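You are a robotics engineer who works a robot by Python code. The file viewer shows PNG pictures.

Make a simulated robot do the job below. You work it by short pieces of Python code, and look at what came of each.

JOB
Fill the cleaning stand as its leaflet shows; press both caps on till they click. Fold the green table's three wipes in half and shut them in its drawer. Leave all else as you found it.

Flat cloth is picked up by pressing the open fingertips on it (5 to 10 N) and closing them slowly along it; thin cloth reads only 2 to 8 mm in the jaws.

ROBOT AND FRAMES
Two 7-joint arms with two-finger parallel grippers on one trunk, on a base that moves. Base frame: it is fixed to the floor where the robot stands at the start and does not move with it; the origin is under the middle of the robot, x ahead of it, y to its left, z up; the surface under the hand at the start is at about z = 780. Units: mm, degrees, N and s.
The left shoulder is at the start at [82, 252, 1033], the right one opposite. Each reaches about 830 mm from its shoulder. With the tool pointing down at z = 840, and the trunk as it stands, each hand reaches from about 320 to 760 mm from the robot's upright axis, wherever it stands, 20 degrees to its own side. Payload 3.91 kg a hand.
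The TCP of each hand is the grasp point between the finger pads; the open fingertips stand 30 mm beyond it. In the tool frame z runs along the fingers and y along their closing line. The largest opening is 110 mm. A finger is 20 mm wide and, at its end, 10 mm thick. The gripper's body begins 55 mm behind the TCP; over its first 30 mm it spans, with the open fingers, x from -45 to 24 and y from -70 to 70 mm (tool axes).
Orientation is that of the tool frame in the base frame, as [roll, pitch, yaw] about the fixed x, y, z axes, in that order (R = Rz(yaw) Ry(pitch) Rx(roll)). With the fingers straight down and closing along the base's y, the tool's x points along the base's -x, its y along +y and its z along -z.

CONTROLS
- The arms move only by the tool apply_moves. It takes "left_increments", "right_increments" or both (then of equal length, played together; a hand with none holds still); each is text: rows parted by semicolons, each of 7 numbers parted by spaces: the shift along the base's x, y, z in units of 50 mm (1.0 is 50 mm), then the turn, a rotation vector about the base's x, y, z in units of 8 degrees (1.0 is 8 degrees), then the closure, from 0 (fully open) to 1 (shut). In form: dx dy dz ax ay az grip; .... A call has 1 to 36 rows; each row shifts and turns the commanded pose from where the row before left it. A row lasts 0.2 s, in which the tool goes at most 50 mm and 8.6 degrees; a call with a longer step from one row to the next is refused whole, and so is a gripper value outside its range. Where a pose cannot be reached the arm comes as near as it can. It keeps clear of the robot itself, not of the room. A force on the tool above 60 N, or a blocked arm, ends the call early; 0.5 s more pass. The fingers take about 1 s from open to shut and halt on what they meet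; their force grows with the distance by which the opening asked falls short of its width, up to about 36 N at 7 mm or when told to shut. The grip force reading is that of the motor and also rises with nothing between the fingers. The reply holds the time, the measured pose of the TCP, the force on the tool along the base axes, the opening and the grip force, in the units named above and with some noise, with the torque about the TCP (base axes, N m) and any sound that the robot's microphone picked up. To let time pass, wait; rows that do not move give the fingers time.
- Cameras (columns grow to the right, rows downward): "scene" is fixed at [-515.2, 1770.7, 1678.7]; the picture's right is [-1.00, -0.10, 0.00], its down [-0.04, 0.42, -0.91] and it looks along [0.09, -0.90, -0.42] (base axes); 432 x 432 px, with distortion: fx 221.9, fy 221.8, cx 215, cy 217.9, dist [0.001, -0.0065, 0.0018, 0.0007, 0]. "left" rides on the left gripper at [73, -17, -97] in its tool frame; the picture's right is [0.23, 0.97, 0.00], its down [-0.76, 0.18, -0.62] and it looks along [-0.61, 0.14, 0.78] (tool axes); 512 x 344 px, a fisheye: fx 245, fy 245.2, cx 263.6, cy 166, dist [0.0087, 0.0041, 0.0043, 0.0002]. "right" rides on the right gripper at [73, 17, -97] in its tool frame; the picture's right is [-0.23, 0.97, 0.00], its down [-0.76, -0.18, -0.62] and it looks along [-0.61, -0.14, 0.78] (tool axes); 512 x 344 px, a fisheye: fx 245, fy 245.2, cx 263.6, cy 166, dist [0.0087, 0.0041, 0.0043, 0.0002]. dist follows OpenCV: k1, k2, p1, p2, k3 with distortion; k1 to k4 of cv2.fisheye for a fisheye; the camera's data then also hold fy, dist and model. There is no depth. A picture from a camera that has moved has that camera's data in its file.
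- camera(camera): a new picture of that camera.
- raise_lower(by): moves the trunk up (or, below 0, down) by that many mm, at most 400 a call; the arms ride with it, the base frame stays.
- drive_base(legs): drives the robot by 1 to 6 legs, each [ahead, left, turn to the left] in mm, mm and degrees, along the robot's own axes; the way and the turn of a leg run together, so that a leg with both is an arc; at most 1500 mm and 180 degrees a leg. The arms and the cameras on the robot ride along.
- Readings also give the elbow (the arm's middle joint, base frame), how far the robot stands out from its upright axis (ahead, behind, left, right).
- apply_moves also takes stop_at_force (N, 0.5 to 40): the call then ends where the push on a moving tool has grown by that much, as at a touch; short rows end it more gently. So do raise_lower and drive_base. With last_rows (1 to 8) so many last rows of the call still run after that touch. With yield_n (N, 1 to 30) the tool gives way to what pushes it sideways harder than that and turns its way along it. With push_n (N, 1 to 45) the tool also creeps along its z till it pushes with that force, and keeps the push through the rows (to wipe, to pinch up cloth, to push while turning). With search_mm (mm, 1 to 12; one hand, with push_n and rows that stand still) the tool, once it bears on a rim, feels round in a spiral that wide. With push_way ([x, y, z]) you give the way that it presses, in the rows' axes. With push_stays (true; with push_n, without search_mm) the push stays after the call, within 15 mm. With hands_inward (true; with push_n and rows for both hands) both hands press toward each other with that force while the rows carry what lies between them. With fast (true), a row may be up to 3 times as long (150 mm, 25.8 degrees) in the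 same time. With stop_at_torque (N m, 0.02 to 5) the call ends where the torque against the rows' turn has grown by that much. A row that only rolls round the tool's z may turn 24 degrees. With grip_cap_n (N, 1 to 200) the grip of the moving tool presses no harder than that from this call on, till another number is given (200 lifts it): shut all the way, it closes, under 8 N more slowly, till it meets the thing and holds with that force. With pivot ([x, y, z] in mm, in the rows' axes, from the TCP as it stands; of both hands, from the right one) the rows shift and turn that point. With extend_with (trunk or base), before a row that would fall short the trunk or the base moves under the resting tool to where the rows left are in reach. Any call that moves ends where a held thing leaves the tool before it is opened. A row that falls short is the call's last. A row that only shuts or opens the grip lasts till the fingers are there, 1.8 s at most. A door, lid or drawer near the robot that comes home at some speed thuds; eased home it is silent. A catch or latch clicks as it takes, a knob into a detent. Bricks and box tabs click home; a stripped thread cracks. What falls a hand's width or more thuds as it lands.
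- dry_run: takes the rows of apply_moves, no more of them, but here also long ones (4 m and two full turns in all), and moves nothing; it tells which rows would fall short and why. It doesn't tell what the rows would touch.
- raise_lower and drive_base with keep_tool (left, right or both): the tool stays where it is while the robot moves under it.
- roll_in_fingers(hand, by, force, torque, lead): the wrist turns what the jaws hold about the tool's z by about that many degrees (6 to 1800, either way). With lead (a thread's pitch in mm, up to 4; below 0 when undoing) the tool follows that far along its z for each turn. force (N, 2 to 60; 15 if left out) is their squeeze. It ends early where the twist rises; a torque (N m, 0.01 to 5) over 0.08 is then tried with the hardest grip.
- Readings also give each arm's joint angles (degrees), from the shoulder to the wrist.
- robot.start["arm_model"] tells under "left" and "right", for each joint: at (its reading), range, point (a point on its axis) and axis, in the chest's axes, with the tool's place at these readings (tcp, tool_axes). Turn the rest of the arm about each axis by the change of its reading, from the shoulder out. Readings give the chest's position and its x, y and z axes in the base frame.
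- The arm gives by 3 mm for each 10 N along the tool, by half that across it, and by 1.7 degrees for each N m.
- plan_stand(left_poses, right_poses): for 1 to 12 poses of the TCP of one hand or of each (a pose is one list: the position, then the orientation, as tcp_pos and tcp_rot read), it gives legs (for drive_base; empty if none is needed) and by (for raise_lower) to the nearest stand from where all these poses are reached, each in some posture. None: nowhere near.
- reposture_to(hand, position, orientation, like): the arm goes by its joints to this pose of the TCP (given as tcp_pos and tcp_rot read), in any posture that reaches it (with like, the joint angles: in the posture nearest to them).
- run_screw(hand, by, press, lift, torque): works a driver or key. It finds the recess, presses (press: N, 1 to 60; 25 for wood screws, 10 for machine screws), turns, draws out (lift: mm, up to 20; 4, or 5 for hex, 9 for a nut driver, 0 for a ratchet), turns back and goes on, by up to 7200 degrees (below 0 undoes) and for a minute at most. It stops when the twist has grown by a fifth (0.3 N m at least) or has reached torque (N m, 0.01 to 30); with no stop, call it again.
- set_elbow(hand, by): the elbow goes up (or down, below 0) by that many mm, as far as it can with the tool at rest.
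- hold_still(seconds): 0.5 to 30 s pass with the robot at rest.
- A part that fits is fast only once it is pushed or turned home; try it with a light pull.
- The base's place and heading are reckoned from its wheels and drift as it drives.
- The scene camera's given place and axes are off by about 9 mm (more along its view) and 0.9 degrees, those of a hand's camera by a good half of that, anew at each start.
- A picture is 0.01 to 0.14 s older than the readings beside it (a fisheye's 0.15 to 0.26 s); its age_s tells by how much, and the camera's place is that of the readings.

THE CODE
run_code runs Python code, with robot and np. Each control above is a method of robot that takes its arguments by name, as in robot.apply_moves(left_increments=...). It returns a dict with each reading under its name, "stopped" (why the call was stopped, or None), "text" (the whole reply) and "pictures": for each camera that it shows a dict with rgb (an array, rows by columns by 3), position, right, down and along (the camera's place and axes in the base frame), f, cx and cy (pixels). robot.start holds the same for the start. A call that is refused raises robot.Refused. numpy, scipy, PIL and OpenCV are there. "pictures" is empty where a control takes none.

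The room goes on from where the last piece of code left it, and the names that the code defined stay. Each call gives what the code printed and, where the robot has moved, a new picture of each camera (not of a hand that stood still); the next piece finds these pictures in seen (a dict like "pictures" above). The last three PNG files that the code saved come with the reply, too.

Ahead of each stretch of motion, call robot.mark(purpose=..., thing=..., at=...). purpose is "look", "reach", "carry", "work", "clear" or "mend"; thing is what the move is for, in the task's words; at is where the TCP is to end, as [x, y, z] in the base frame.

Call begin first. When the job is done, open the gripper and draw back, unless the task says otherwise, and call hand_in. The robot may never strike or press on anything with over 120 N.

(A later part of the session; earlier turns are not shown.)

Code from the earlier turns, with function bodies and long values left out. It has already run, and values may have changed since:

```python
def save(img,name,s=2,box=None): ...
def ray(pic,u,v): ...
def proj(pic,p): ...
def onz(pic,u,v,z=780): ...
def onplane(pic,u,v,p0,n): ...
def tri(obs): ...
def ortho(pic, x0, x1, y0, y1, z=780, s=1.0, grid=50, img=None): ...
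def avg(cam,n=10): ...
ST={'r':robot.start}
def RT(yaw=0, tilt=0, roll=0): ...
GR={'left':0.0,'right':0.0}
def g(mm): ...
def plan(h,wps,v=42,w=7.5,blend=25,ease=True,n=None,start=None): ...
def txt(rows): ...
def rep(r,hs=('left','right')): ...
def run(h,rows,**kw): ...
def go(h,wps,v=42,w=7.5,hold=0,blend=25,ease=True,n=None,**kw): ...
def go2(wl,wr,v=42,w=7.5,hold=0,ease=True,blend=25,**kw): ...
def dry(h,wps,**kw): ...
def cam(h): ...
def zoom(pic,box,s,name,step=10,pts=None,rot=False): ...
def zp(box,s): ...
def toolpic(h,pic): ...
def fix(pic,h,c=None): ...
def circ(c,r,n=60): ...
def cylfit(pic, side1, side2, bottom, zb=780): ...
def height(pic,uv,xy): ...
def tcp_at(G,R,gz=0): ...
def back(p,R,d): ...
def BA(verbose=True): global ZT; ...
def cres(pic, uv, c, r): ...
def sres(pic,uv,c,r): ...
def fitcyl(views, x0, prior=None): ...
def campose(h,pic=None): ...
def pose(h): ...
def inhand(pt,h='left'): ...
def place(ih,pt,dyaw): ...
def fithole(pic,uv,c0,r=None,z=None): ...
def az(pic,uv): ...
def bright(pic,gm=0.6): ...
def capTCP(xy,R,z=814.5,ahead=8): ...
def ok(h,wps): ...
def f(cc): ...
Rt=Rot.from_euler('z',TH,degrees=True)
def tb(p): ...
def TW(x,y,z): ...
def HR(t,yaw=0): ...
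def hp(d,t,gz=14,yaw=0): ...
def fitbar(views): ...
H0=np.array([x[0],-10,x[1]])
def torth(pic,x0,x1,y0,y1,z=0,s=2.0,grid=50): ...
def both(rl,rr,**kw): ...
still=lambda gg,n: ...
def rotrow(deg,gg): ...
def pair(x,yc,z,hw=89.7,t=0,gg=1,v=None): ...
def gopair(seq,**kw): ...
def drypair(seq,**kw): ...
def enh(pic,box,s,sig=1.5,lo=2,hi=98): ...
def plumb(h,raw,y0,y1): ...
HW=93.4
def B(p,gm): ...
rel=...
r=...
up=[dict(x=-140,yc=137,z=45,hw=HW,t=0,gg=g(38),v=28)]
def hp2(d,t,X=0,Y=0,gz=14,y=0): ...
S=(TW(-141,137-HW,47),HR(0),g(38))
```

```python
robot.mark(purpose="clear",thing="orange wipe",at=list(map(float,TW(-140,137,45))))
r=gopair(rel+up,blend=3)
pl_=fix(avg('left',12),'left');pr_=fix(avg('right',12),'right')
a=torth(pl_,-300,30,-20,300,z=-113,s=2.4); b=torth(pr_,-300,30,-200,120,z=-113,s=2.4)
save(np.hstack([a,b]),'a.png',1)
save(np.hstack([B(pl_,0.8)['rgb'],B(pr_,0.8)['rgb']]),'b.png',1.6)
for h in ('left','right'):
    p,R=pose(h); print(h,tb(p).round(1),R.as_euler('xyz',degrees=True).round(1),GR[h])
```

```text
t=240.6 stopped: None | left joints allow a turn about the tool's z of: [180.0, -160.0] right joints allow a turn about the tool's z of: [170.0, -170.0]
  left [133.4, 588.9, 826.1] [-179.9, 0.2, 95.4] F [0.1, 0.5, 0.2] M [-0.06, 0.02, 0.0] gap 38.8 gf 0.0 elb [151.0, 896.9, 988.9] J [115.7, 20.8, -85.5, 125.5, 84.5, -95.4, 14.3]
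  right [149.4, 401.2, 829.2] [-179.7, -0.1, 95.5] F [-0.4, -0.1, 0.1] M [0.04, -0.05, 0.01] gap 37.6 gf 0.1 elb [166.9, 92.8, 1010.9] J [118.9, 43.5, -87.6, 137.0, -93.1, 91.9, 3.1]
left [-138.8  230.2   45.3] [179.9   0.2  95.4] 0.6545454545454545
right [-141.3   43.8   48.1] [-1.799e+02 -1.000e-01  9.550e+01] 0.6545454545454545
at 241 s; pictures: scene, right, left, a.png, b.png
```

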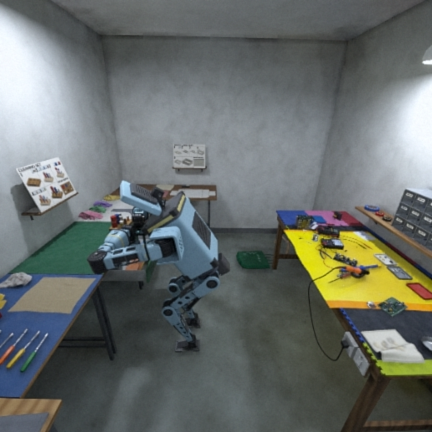

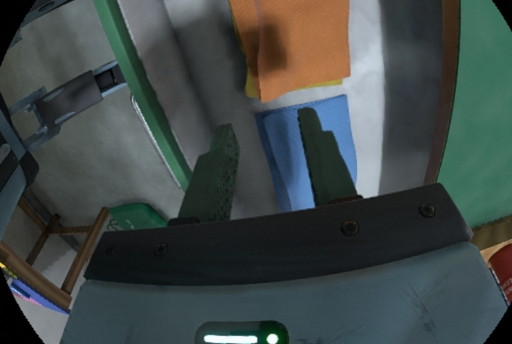

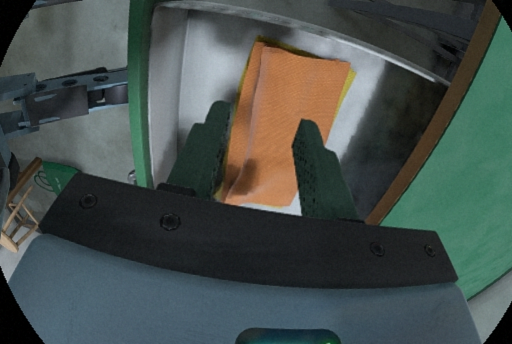

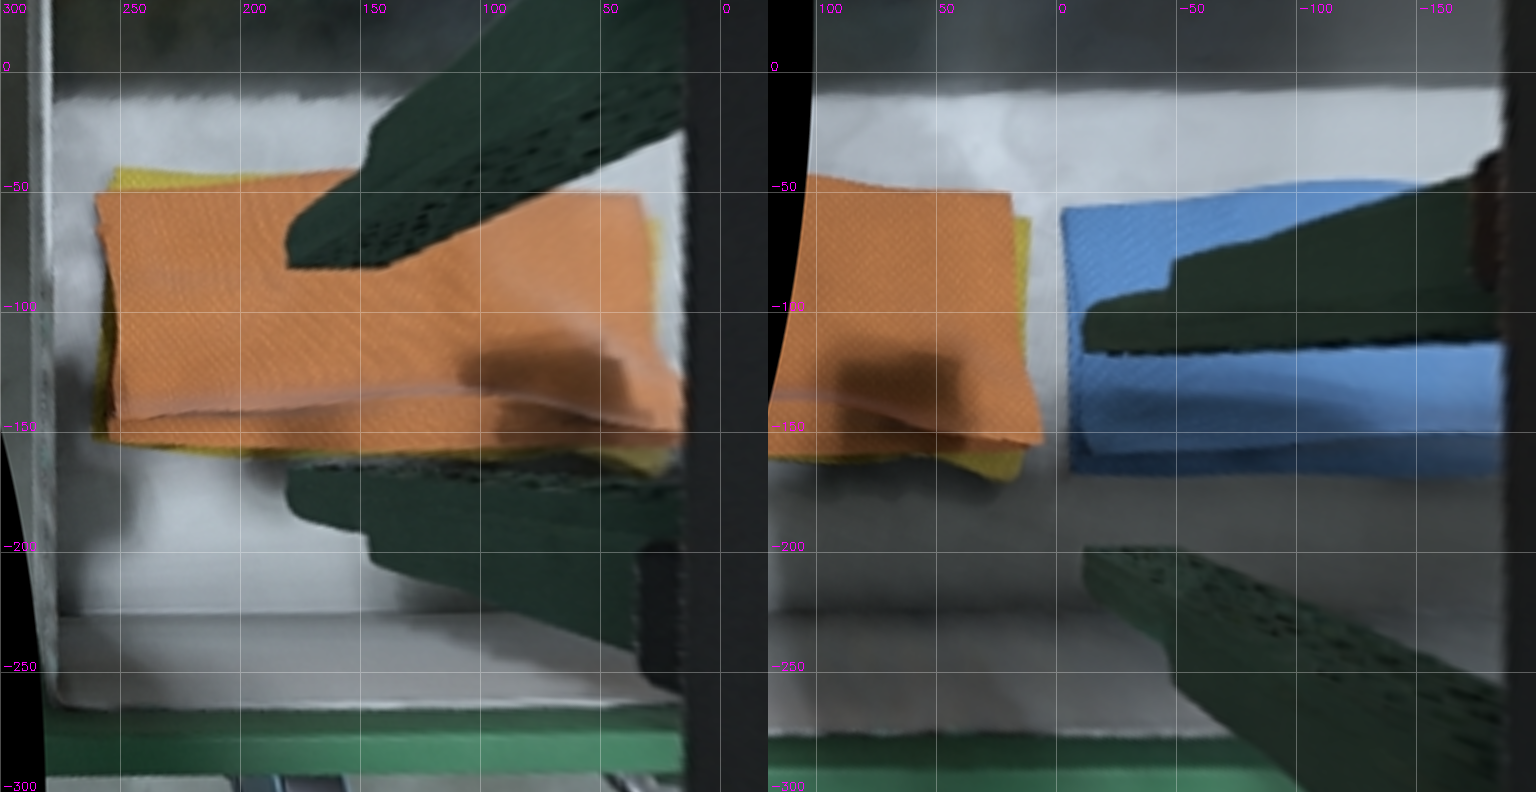

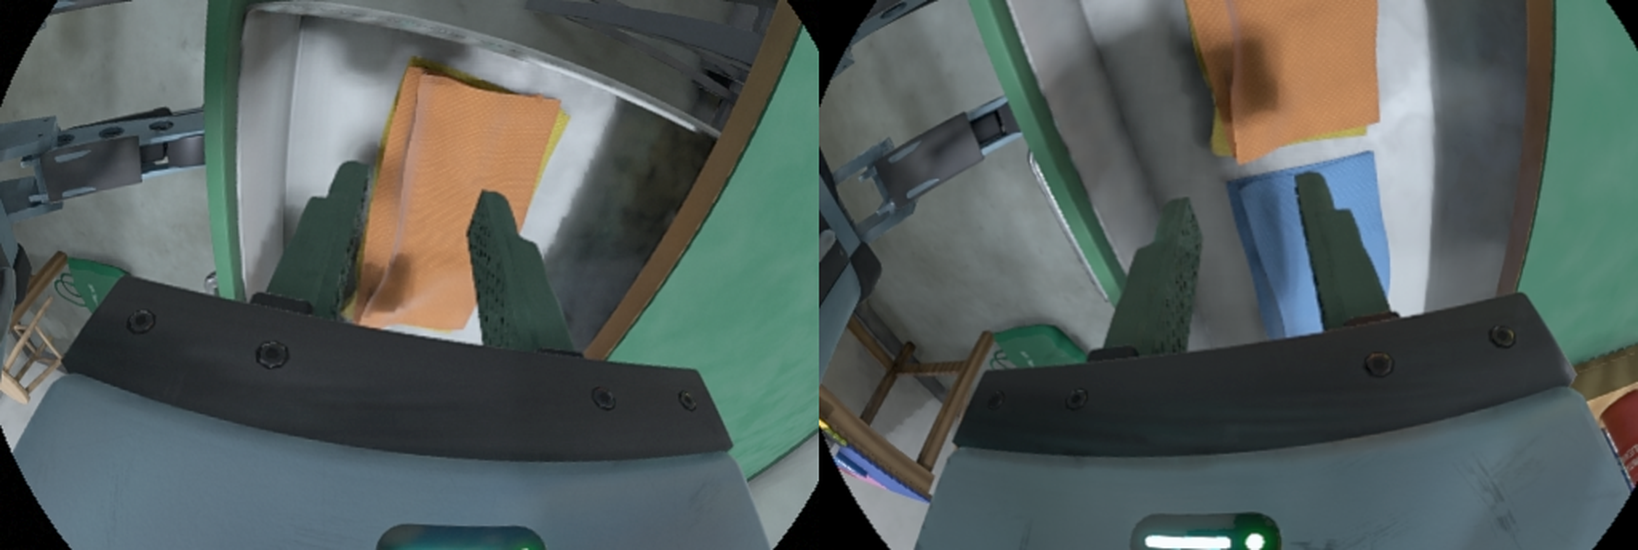

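```python
pl_=fix(avg('left',16),'left');pr_=fix(avg('right',16),'right')
a=zoom(B(pl_,0.75),(200,130,320,220),8,'a.png')
b=zoom(B(pr_,0.7),(220,0,370,135),7,'b.png')
c=zoom(B(pl_,0.65),(235,25,370,100),9,'c.png')
print(tb(pl_['position']),tb(pr_['position']))
```

```text
[-154.13940397  298.15387553  141.26384232] [-124.76861992  116.57684644  146.8472381 ]
at 241 s; pictures: a.png, b.png, c.png
```

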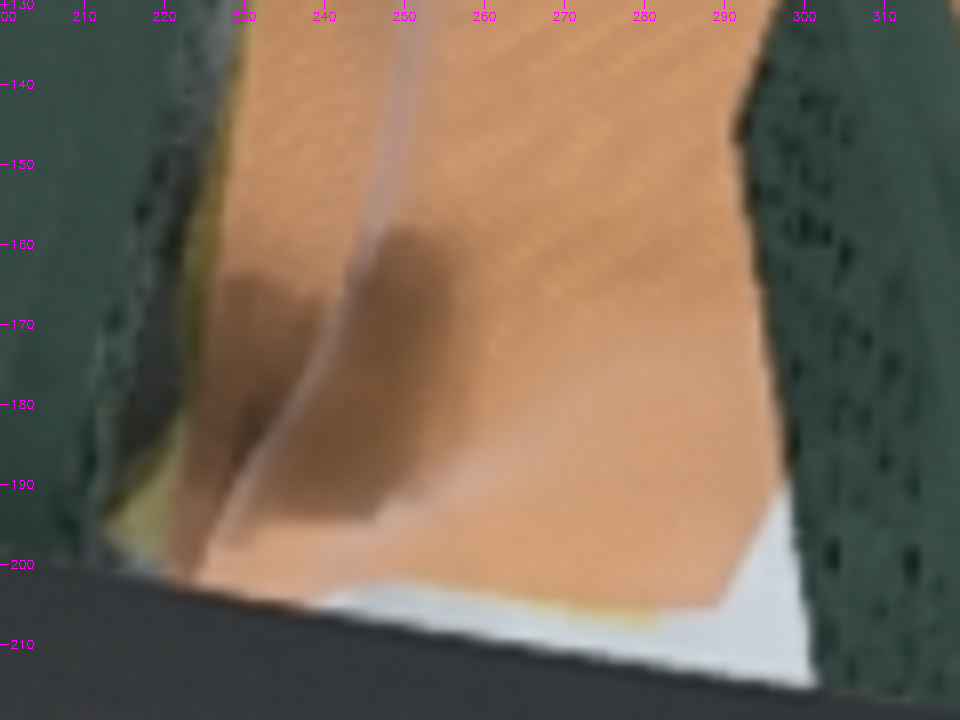

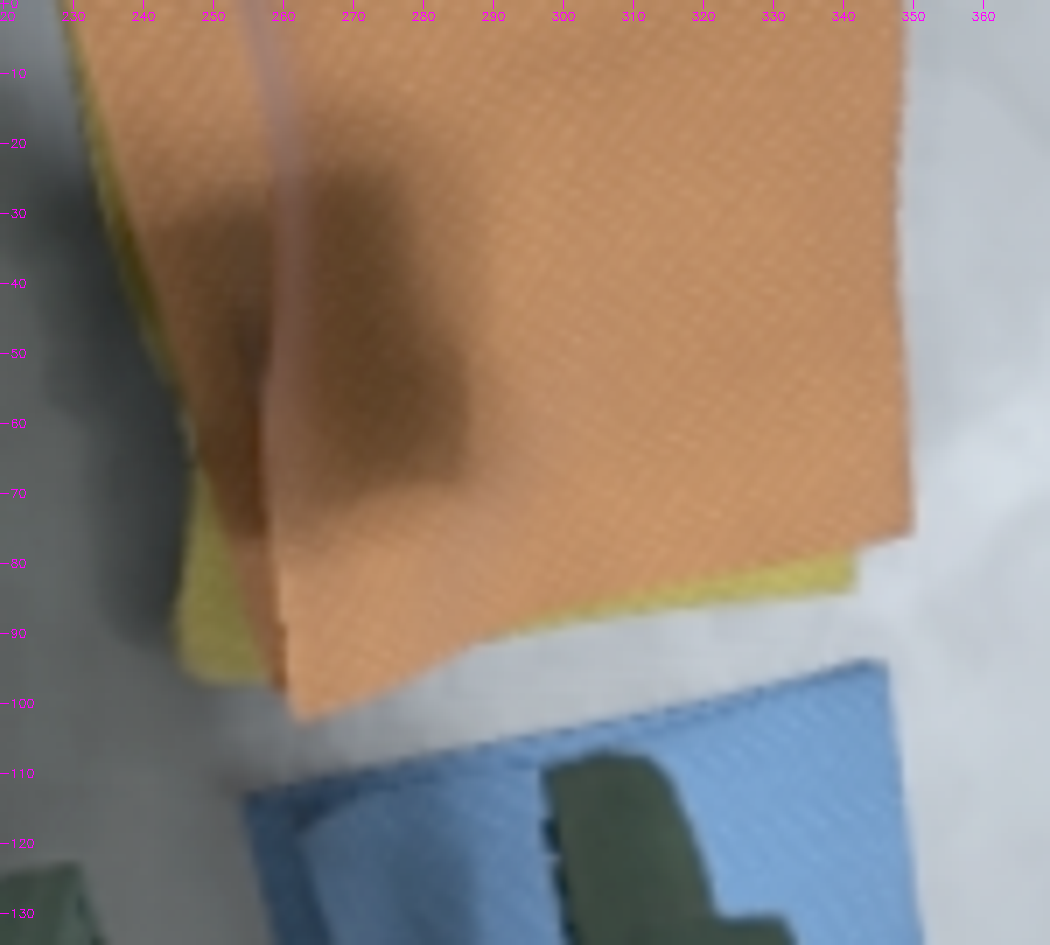

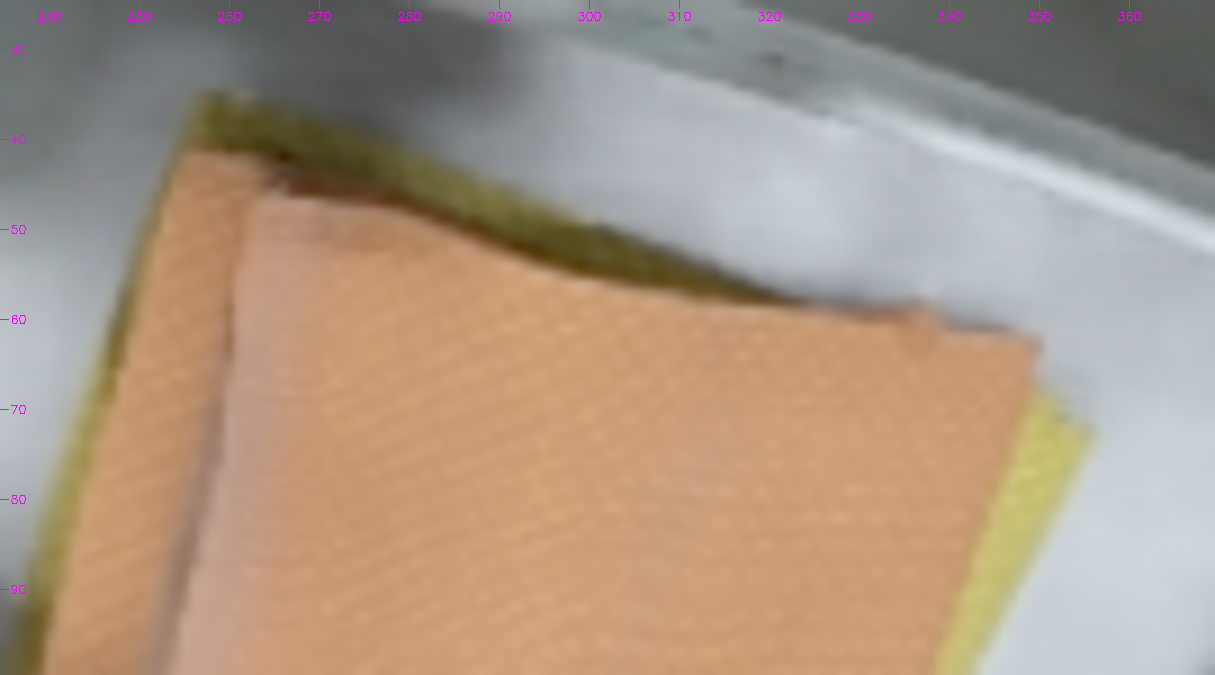

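```python
pts={'corner':((289,205),(350,76)),'yellow corner':((281,207.5),(342,84)),'ridge shadow':((229,197),(261,77)),'sh br':((247,193.5),(286,68)),'sh tr':((251,158),(275,23)),'sh tl':((228,164),(243,31)),'yellow fold':((213,195),(245,94))}
for k,(u,v) in pts.items():
    try:
        X=tri([(pl_,*u),(pr_,*v)])
    except Exception as e:
        print(e); break
    print(k, tb(X[0] if isinstance(X,tuple) else X).round(1), X[1:] if isinstance(X,tuple) else '')
```

```text
corner [ -42.3    9.8 -137.5] (array([0.9, 0.9]),)
yellow corner [ -53.6    0.9 -137.3] (array([0.8, 0.8]),)
ridge shadow [-145.9   39.  -104.3] (array([1.9, 1.9]),)
sh br [-119.    38.9 -118.6] (array([0.9, 0.9]),)
sh tr [-121.9   87.6 -142.8] (array([1.1, 1.1]),)
sh tl [-154.6   89.7 -116.4] (array([0.4, 0.4]),)
yellow fold [-170.4   17.2 -122.8] (array([2.1, 2.1]),)
at 241 s; pictures: none, as the robot has not moved
```

```python
pat=[(TW(-130,34,-40),HR(0),g(4),30),(TW(-143,32,-66),HR(0),g(4),12),(TW(-158,32,-80),HR(0),g(4),7),(TW(-165,32,-72),HR(0),g(4),8),(TW(-160,36,-35),HR(0),g(10),22),(TW(-140,44,40),HR(0),g(38),30)]
dry('right',pat,blend=3)
for X in (150,170,190):
  for t0 in (8,15):
    p,R=hp2(293,t0,X,y=20)
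    wps=[(back(p,R,45),R,g(38)),(p,R,g(38)),hp2(200,35,X,y=20),hp2(90,58,X,y=20),hp2(0,65,X,y=20)]
    print(X,t0); dry('right',wps)
```

```text
right 15 every row is in reach
150 8
right 13 right hand would fall short: row 10, 11, 13 (row 10: joint 3, 5 at its end (1 is at the shoulder); short by 33.0 mm and 7.0 degrees; another posture of the arm reaches the last pose; with extend_with the robot looks for a place from which the rows are in reach)
150 15
right 12 right hand would fall short: row 9, 10, 12 (row 9: joint 3, 5 at its end (1 is at the shoulder); short by 26.0 mm and 6.0 degrees; another posture of the arm reaches the last pose; with extend_with the robot looks for a place from which the rows are in reach)
170 8
right 13 right hand would fall short: row 10, 11, 13 (row 10: joint 3, 5 at its end (1 is at the shoulder); short by 23.0 mm and 5.0 degrees; another posture of the arm reaches the last pose; with extend_with the robot looks for a place from which the rows are in reach)
170 15
right 12 right hand would fall short: row 9, 10, 12 (row 9: joint 3, 5 at its end (1 is at the shoulder); short by 20.0 mm and 5.0 degrees; another posture of the arm reaches the last pose; with extend_with the robot looks for a place from which the rows are in reach)
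190 8
right 13 right hand would fall short: row 10, 11, 13 (row 10: joint 3, 5 at its end (1 is at the shoulder); short by 17.0 mm and 4.0 degrees; another posture of the arm reaches the last pose; with extend_with the robot looks for a place from which the rows are in reach)
190 15
right 12 right hand would fall short: row 9, 10, 12 (row 9: joint 3, 5 at its end (1 is at the shoulder); short by 16.0 mm and 4.0 degrees; another posture of the arm reaches the last pose; with extend_with the robot looks for a place from which the rows are in reach)
at 241 s; pictures: scene
```

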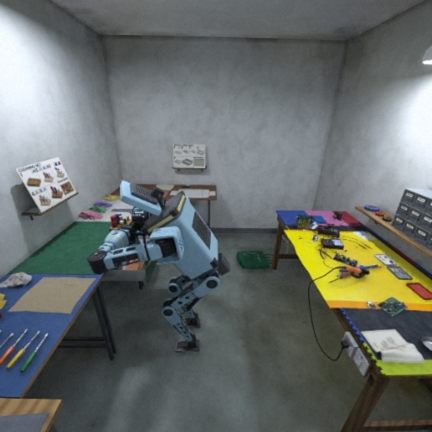

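```python
robot.mark(purpose="work",thing="orange wipe: smooth the fold flat",at=list(map(float,TW(-158,32,-80))))
r=go('right',pat,blend=3)
pl_=fix(avg('left',14),'left');pr_=fix(avg('right',14),'right')
a=torth(pl_,-300,30,-20,300,z=-113,s=2.4); b=torth(pr_,-300,30,-200,120,z=-113,s=2.4)
save(np.hstack([a,b]),'a.png',1)
b=zoom(B(pr_,0.7),(220,0,370,135),7,'b.png')
a=zoom(B(pl_,0.75),(200,130,320,220),8,'c.png')
for h in ('left','right'):
    p,R=pose(h); print(h,tb(p).round(1),R.as_euler('xyz',degrees=True).round(1),GR[h])
```

```text
t=244.0 stopped: None | right joints allow a turn about the tool's z of: [170.0, -170.0]
  right [150.6, 400.8, 821.2] [-179.9, 0.3, 95.1] F [-0.9, 0.3, 0.0] M [-0.03, -0.11, 0.01] gap 38.0 gf 0.0 elb [167.2, 93.9, 1004.0] J [117.6, 43.3, -88.0, 136.8, -94.8, 92.0, 3.5]
left [-138.9  230.1   44.8] [180.    0.2  95.4] 0.6545454545454545
right [-140.5   43.3   39.7] [179.9   0.2  95.1] 0.6545454545454545
at 244 s; pictures: scene, right, a.png, b.png, c.png
```

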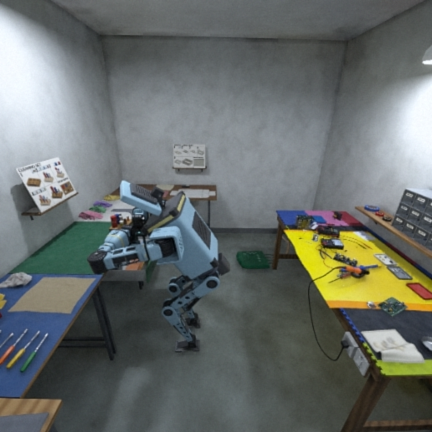

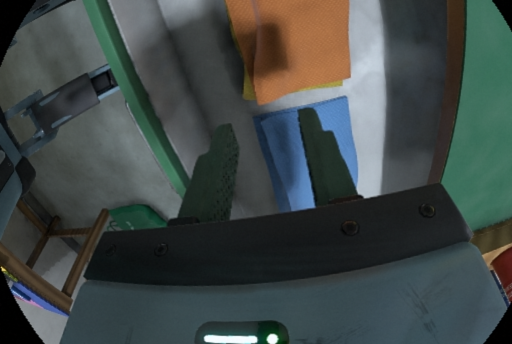

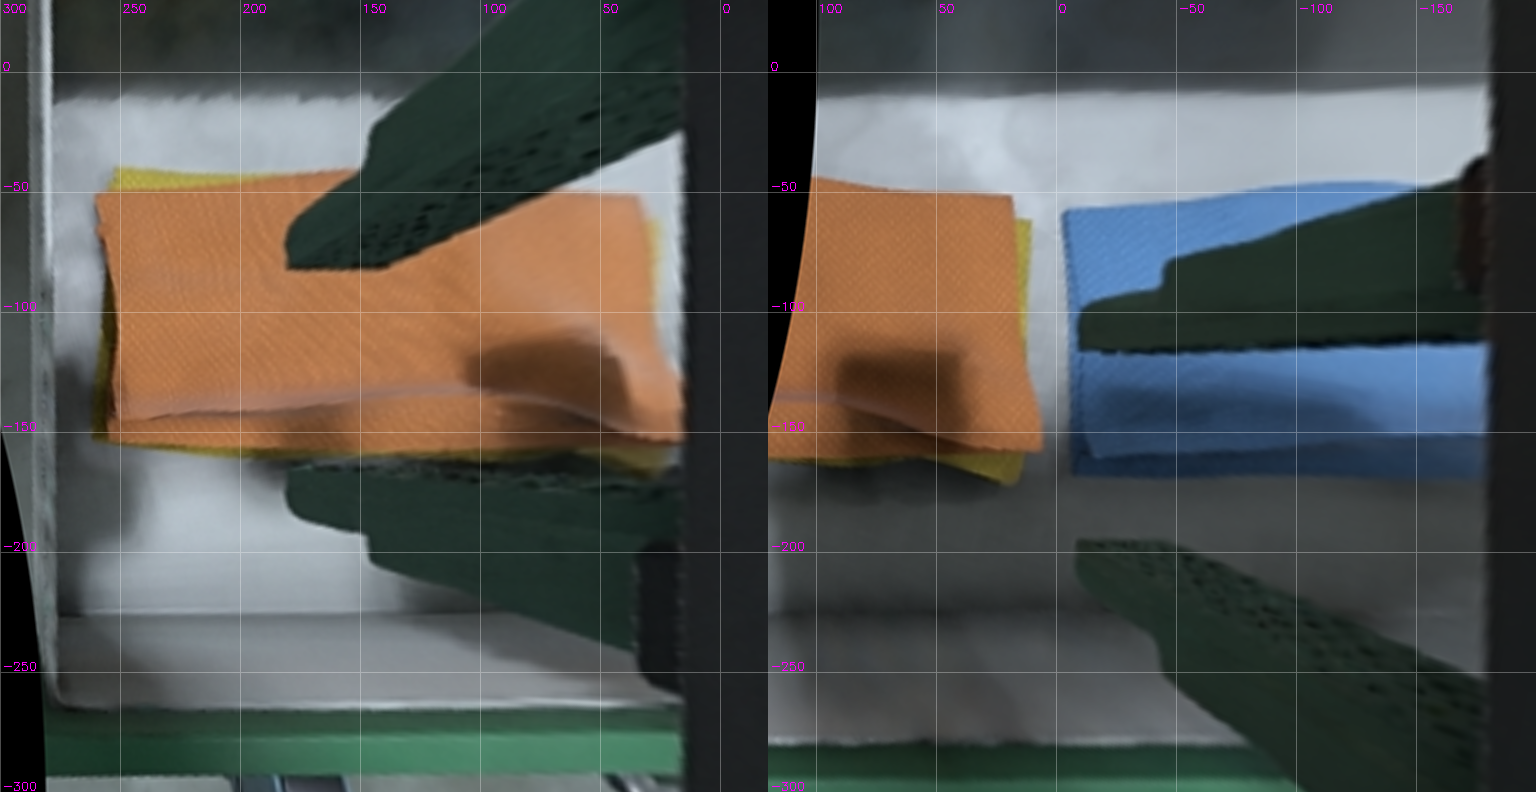

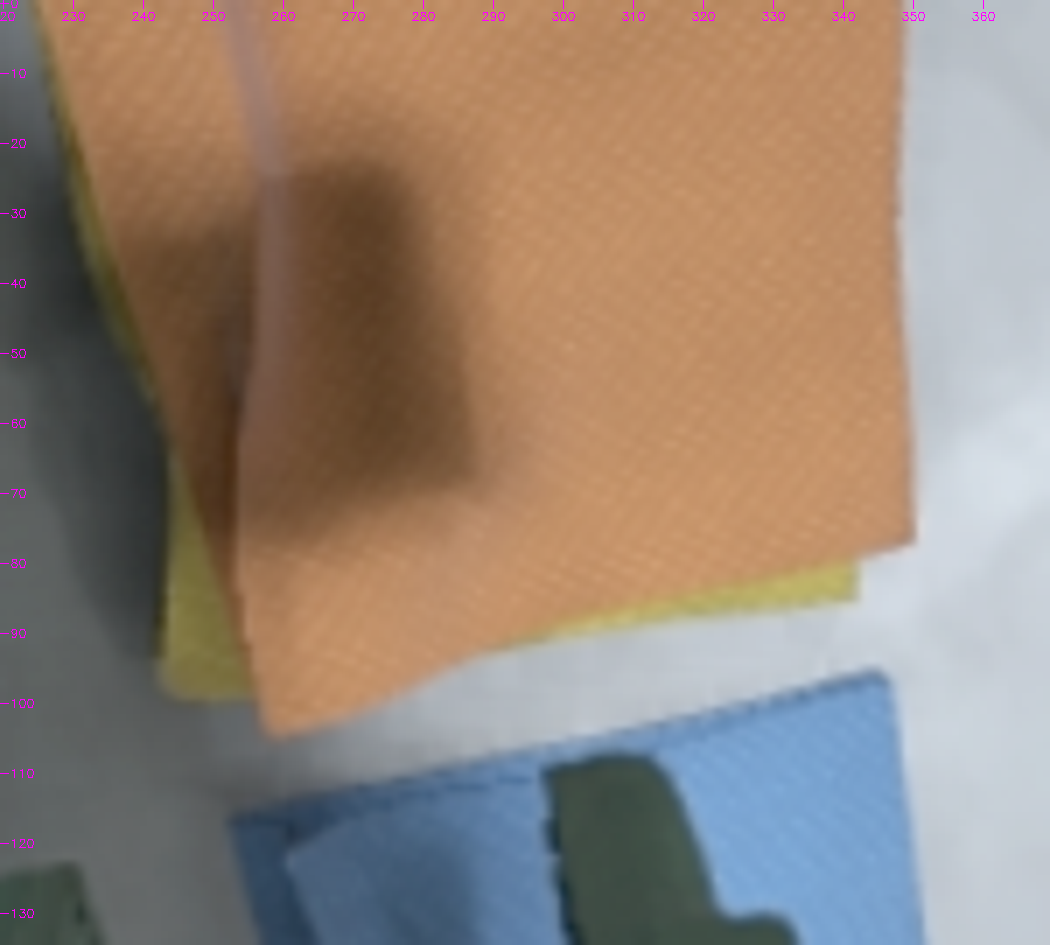

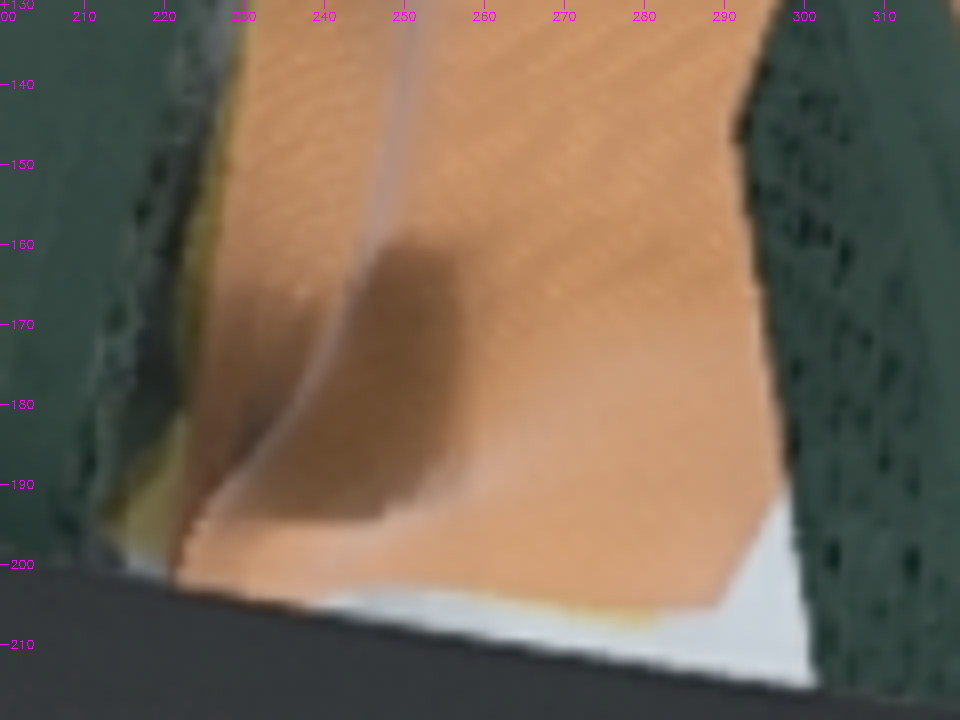

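```python
def test(X,Y,y,t0,tend=63,yaw=0,show=True):
    def H(d,t): 
        R=HR(t,yaw); return (tcp_at(TW(H0[0]-d+X,y+Y,H0[2]),R,14),R)
    p,R=H(293,t0)
    wps=[(back(p,R,48),R,g(38)),(p,R,g(38)),H(200,t0+(tend-t0)*0.35),H(90,t0+(tend-t0)*0.8),H(0,tend),(back(*H(0,tend),70),H(0,tend)[1])]
    rows=plan('right',wps,v=30)
    t=robot.dry_run(right_increments=txt(rows))['text']
    if show: print(X,Y,y,t0,len(rows),t[:170])
    return 'every row' in t
for X,Y in ((150,0),(200,0),(230,0),(150,40),(170,60),(150,80),(130,100),(150,120),(100,150)):
    for t0 in (12,):
        test(X,Y,20,t0)
```

```text
150 0 20 12 17 right hand would fall short: row 11, 12, 13, 14 (row 11: joint 3, 5 at its end (1 is at the shoulder); short by 7.0 mm and 2.0 degrees; another posture of the arm reaches
200 0 20 12 17 right hand would fall short: row 12, 13, 14 (row 12: joint 3, 5 at its end (1 is at the shoulder); short by 12.0 mm and 2.0 degrees; another posture of the arm reaches th
230 0 20 12 18 right hand would fall short: row 14, 15 (row 14: joint 3, 5 at its end (1 is at the shoulder); short by 28.0 mm and 3.0 degrees; another posture of the arm reaches the la
150 40 20 12 17 right hand would fall short: row 14 (row 14: joint 3, 5 at its end (1 is at the shoulder); short by 16.0 mm and 4.0 degrees; another posture of the arm reaches the last p
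170 60 20 12 17 every row is in reach
150 80 20 12 18 every row is in reach
130 100 20 12 18 every row is in reach
150 120 20 12 19 every row is in reach
100 150 20 12 20 right hand would fall short: row 7, 8, 9, 10, 11, 12, 13, 14, 15, 16, 17 (row 7: the arm would meet the other arm; short by 8.0 mm and 0.0 degrees; another posture of the
at 244 s; pictures: scene
```

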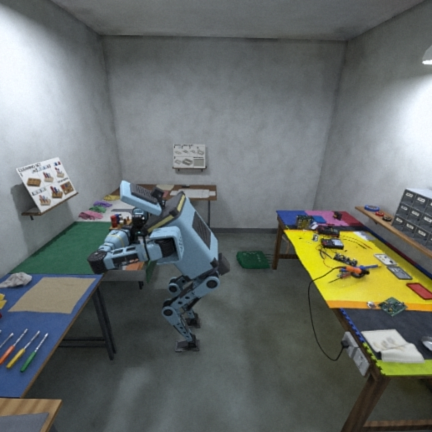

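```python
ps_=fix(avg('scene',3),'scene')
for uv in ((330,305),(310,270),(285,231),(276,225)):
    print(uv,onz(ps_,*uv,780).round())
for uv in ((238,265),(272,268),(238,250)): print('tray',onz(ps_,*uv,0).round())
X,Y=150,90
def Hs(d,t,X=0,Y=0,y=15,gz=14):
    R=HR(t); return (tcp_at(TW(H0[0]-d+X,y+Y,H0[2]),R,gz),R)
p,R=Hs(293,12,X,Y)
wr=[(back(p,R,60),R,g(38))]
wl=[(TW(-290+X,290+Y-60,80),HR(5),g(70))]
n=max(len(plan('left',wl)),len(plan('right',wr)))
print(n,robot.dry_run(left_increments=txt(plan('left',wl,n=n)),right_increments=txt(plan('right',wr,n=n)))['text'])
test(X,Y,15,12,65)
```

```text
(330, 305) [-1063.   856.   780.]
(310, 270) [-1044.   565.   780.]
(285, 231) [-985.   37.  780.]
(276, 225) [-925.  -72.  780.]
tray [-625. -481.    0.]
tray [-1037.  -468.     0.]
tray [-626. -818.    0.]
4 every row is in reach
150 90 15 12 18 every row is in reach
at 244 s; pictures: scene
```

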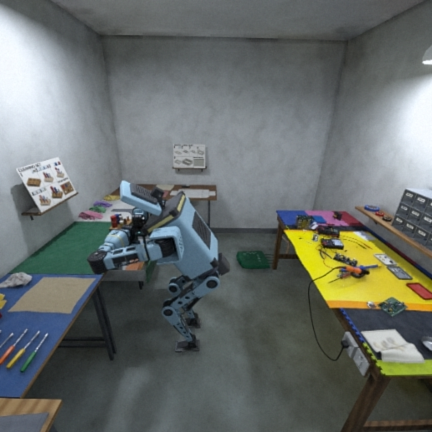

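```python
robot.mark(purpose="reach",thing="drawer handle",at=list(map(float,TW(-290,-47,40))))
r=rep(robot.drive_base(legs=[[-150,-90,0]]))
print(r['robot x, y, heading'], tb([*r['robot x, y, heading'][:2],0]).round())
pl_=fix(avg('left',10),'left');pr_=fix(avg('right',10),'right')
a=torth(pl_,-380,-130,-150,150,z=-77,s=2.6); b=torth(pr_,-380,-130,-200,100,z=-75,s=2.6)
save(np.hstack([a,b]),'a.png',1)
for h in ('left','right'):
    p,R=pose(h); print(h,tb(p).round(1),R.as_euler('xyz',degrees=True).round(1),GR[h])
```

```text
t=245.8 stopped: None | 
  left [-6.7, 484.8, 826.1] [180.0, 0.2, 95.4] F [0.0, 0.3, 0.1] M [-0.04, 0.01, 0.01] gap 38.8 gf 0.0 elb [12.1, 793.1, 988.1] J [115.7, 20.8, -85.6, 125.5, 84.5, -95.4, 14.3]
  right [10.6, 297.2, 821.3] [-179.9, 0.3, 95.1] F [-0.7, 0.0, 0.0] M [0.02, -0.09, 0.01] gap 38.0 gf 0.1 elb [27.0, -10.1, 1004.0] J [117.6, 43.3, -88.0, 136.7, -94.8, 92.1, 3.4]
[-354.7, 417.5, 5.3] [-642.  105. -781.]
left [-287.9  139.4   45.2] [179.9   0.2  95.4] 0.6545454545454545
right [-289.3  -47.2   39.8] [179.9   0.2  95.1] 0.6545454545454545
at 246 s; pictures: scene, right, left, a.png
```

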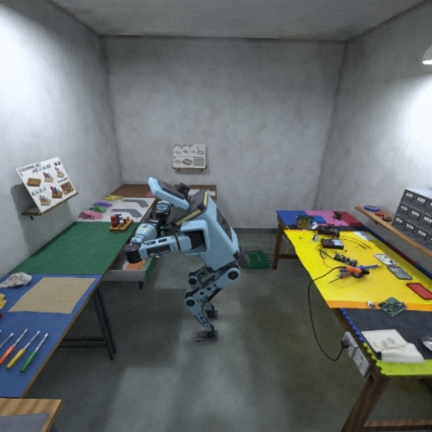

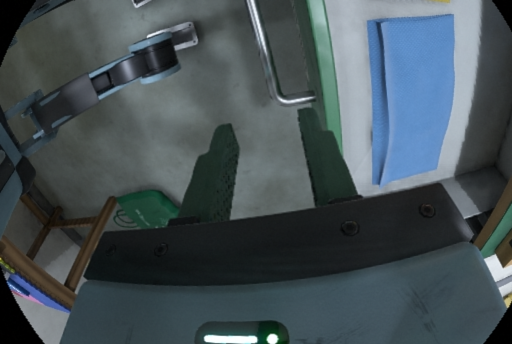

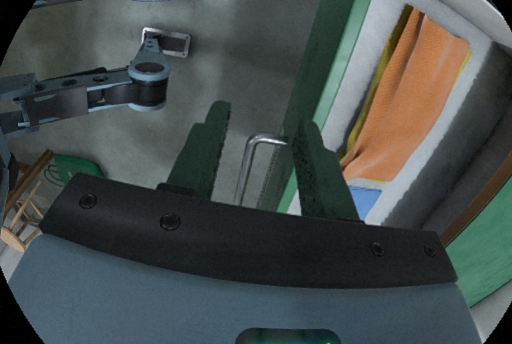

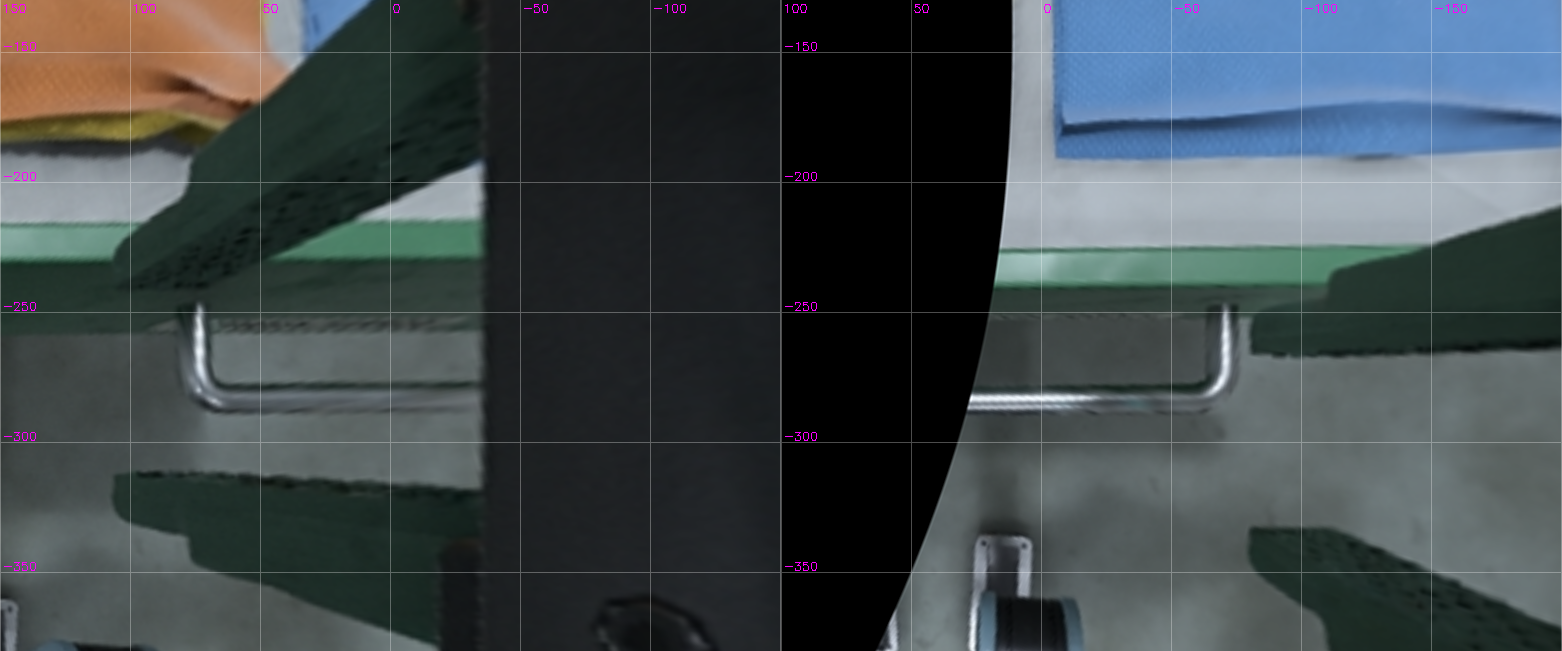

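```python
p,R=Hs(296,15,y=12)
wr=[(back(p,R,62),R,g(28),36),(p,R,g(26),18)]
wl=[(TW(-290,225,80),HR(3),g(70),30)]
n=max(len(plan('left',wl)),len(plan('right',wr)))
t=robot.dry_run(left_increments=txt(plan('left',wl,n=n)),right_increments=txt(plan('right',wr,n=n,blend=5)))['text'];print(n,t)
if 'every row' in t:
    robot.mark(purpose="reach",thing="drawer handle",at=list(map(float,p)))
    r=go2(wl,wr,blend=5)
    pr_=fix(avg('right',6),'right')
    bar=[TW(-283.5,y,-76) for y in range(-60,70,10)]
    zoom(B(pr_,0.8),(150,0,400,230),4,'a.png',pts=bar,step=20)
    p1,R1=pose('right'); print(tb(p1).round(1),tb(p).round(1))
```

```text
7 every row is in reach
t=248.3 stopped: None | left joints allow a turn about the tool's z of: [180.0, -160.0] right joints allow a turn about the tool's z of: [180.0, -230.0]
  left [-16.4, 568.9, 860.5] [177.0, 0.1, 95.5] F [0.3, 0.4, 0.3] M [-0.05, 0.04, 0.01] gap 70.8 gf 0.2 elb [-31.2, 873.9, 1009.8] J [118.5, 36.7, -80.5, 136.9, 88.5, -97.9, 9.8]
  right [7.4, 356.2, 717.2] [165.4, 0.1, 95.2] F [-0.5, 0.2, 0.1] M [-0.02, -0.06, 0.0] gap 28.0 gf 0.0 elb [49.1, 59.0, 939.9] J [107.6, 29.7, -103.1, 133.8, -128.9, 89.5, 17.5]
[-286.9   11.9  -64.2] [-287.3   12.   -63.8]
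at 248 s; pictures: scene, right, left, a.png
```

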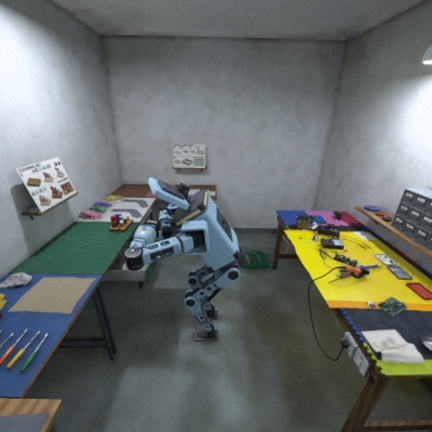

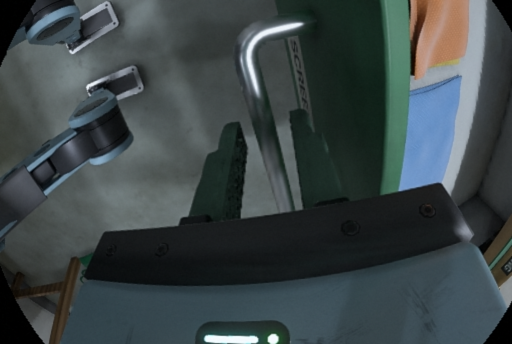

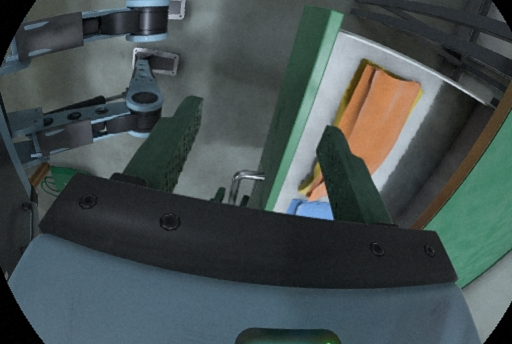

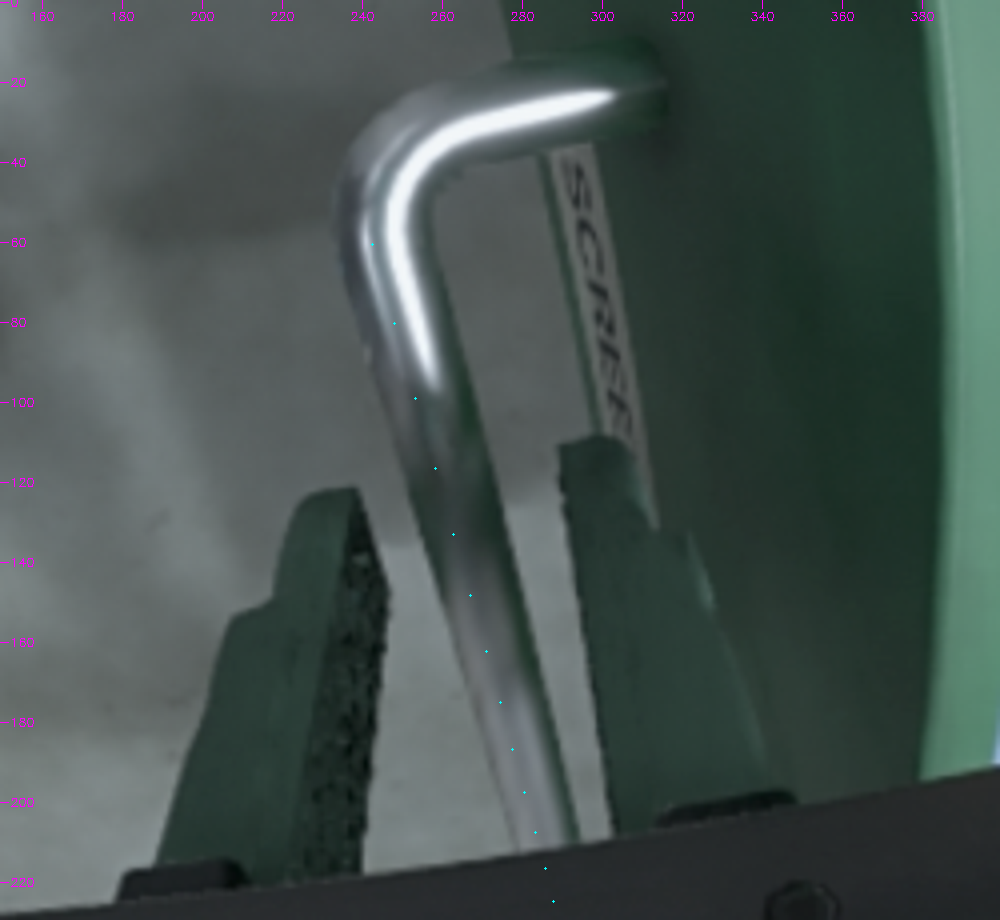

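```python
robot.mark(purpose="work",thing="drawer: push shut",at=list(map(float,Hs(0,62,y=12)[0])))
r=run('right',still(1,3),grip_cap_n=12)
p1,R1=pose('right'); G=p1+14*R1.apply([0,0,1]); print(tb(G).round(1))
N=14
w=np.ones(N); w[0]=w[-1]=0.4; w[1]=w[-2]=0.8; s=np.cumsum(w)/w.sum()
D=266.0
tl=np.interp(s,[0,0.36,0.78,1],[15,32,54,62]); 
rows=[];s0=0;t0=15
ey_=Rt.apply([0,1,0]);ex_=Rt.apply([1,0,0])
for si,ti in zip(s,tl):
    rows.append(list(ex_*D*(si-s0)/50)+list(-ey_*(ti-t0)/8)+[1]); s0=si;t0=ti
wps=[Hs(296-D*a,b,y=12) for a,b in ((0.36,32),(0.78,54),(1,62))]+[Hs(-6,62,y=12)]
t=dry('right',wps,v=25)['text']
if 'every row' in t:
    r=run('right',rows,yield_n=5,pivot=list(map(float,G-p1)))
    p1,R1=pose('right'); G=p1+14*R1.apply([0,0,1]); print(tb(G).round(1),R1.as_euler('xyz',degrees=True).round(1))
```

```text
t=250.3 stopped: None | right joints allow a turn about the tool's z of: [180.0, -230.0]
  right [8.5, 356.0, 717.6] [165.1, 0.2, 95.6] F [2.2, 0.7, -0.3] M [-0.05, -0.11, 0.19] gap 12.0 gf 13.5 elb [49.0, 59.1, 940.9] J [107.8, 29.7, -103.1, 133.8, -129.2, 89.5, 17.2]
[-282.4   11.9  -77.6]
right 13 every row is in reach
t=253.5 stopped: None | right joints allow a turn about the tool's z of: [120.0, -220.0]
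  right [263.2, 381.1, 710.2] [118.5, 0.1, 95.6] F [-4.3, 3.6, -1.2] M [-0.1, -0.1, -0.19] gap 12.0 gf 13.0 elb [81.9, 171.9, 1040.9] J [129.7, 8.4, -141.9, 99.2, -164.5, 67.5, 47.3]
[-16.6  13.2 -78.3] [1.183e+02 1.000e-01 9.570e+01]
at 254 s; pictures: scene, right
```

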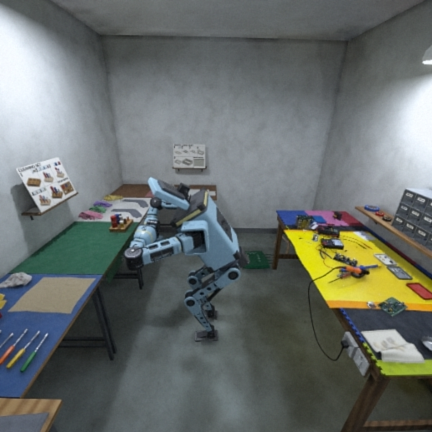

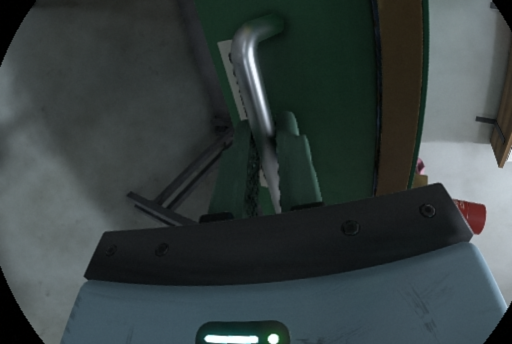

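```python
rows=[list(ex_*4.0/50)+[0,0,0,1]]*10
t=robot.dry_run(right_increments=txt(rows))['text'];print(t)
if 'every row' in t:
    r=run('right',rows,stop_at_force=10)
    p1,R1=pose('right'); G=p1+14*R1.apply([0,0,1]); print(tb(G).round(1),R1.as_euler('xyz',degrees=True).round(1))
```

```text
every row is in reach
t=256.0 stopped: stopped in row 10 (right hand): the force on the tool changed by as much as was asked; the commanded pose now lies on the row's line, as far along as the tool got | right joints allow a turn about the tool's z of: [130.0, -220.0] heard: click stopped in row 10 (right hand): the force on the tool changed by as much as was asked; the commanded pose now lies on the row's line, as far along as the tool got
  right [292.4, 383.8, 710.2] [118.3, 0.1, 95.6] F [-6.6, 1.6, -1.1] M [-0.05, -0.13, -0.16] gap 12.0 gf 14.0 elb [82.0, 174.9, 1038.1] J [129.0, 7.8, -141.7, 92.8, -163.7, 62.5, 45.5]
[ 12.8  13.2 -78.3] [1.182e+02 1.000e-01 9.570e+01]
at 256 s; pictures: scene, right
```

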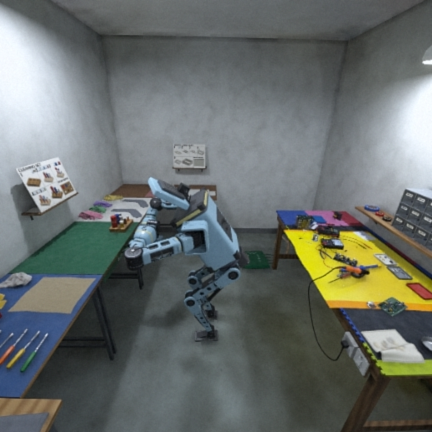

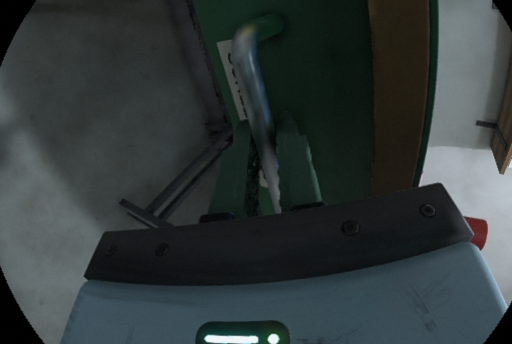

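```python
p1,R1=pose('right'); pL,RL=pose('left')
end=TW(-150,-10,95)
wr=[(back(p1,R1,42),R1,g(30),18),(TW(-105,8,-5),HR(52),g(70),34),(end,HR(38),0,38)]
wl=[(pL,RL,0)]
t=dry('right',wr,blend=8)['text']
if 'every row' in t:
    robot.mark(purpose="clear",thing="drawer handle",at=list(map(float,end)))
    rr=plan('right',wr,blend=8)
    rr=[[0,0,0,0,0,0,g(28)]]+[r_[:6]+[min(r_[6],g(28))] for r_ in rr]
    rl=[[0,0,0,0,0,0,float(x)] for x in np.linspace(GR['left'],0,len(rr))]
    r=both(rl,rr,grip_cap_n=200)
    pr_=fix(avg('right',10),'right');pl_=fix(avg('left',10),'left');ps_=avg('scene',10)
    save(np.hstack([B(pl_,0.8)['rgb'],B(pr_,0.8)['rgb']]),'a.png',1.6)
    save(ps_['rgb'],'b.png',6,box=(0,170,200,320))
```

```text
right 9 every row is in reach
t=259.7 stopped: None | left joints allow a turn about the tool's z of: [180.0, -160.0] right joints allow a turn about the tool's z of: [190.0, -200.0]
  left [-16.5, 568.9, 860.5] [176.9, 0.2, 95.5] F [0.3, 0.4, 0.4] M [-0.04, 0.04, 0.0] gap 109.6 gf 0.1 elb [-32.0, 875.0, 1010.0] J [118.5, 36.9, -80.5, 137.0, 88.4, -97.8, 9.8]
  right [145.1, 345.4, 877.1] [142.1, 0.0, 95.4] F [-0.9, 0.7, -0.9] M [-0.06, -0.17, -0.06] gap 110.0 gf 0.1 elb [36.0, 53.1, 1154.0] J [150.7, 30.1, -118.8, 130.2, -121.1, 71.4, 17.8]
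at 260 s; pictures: scene, right, left, a.png, b.png
```

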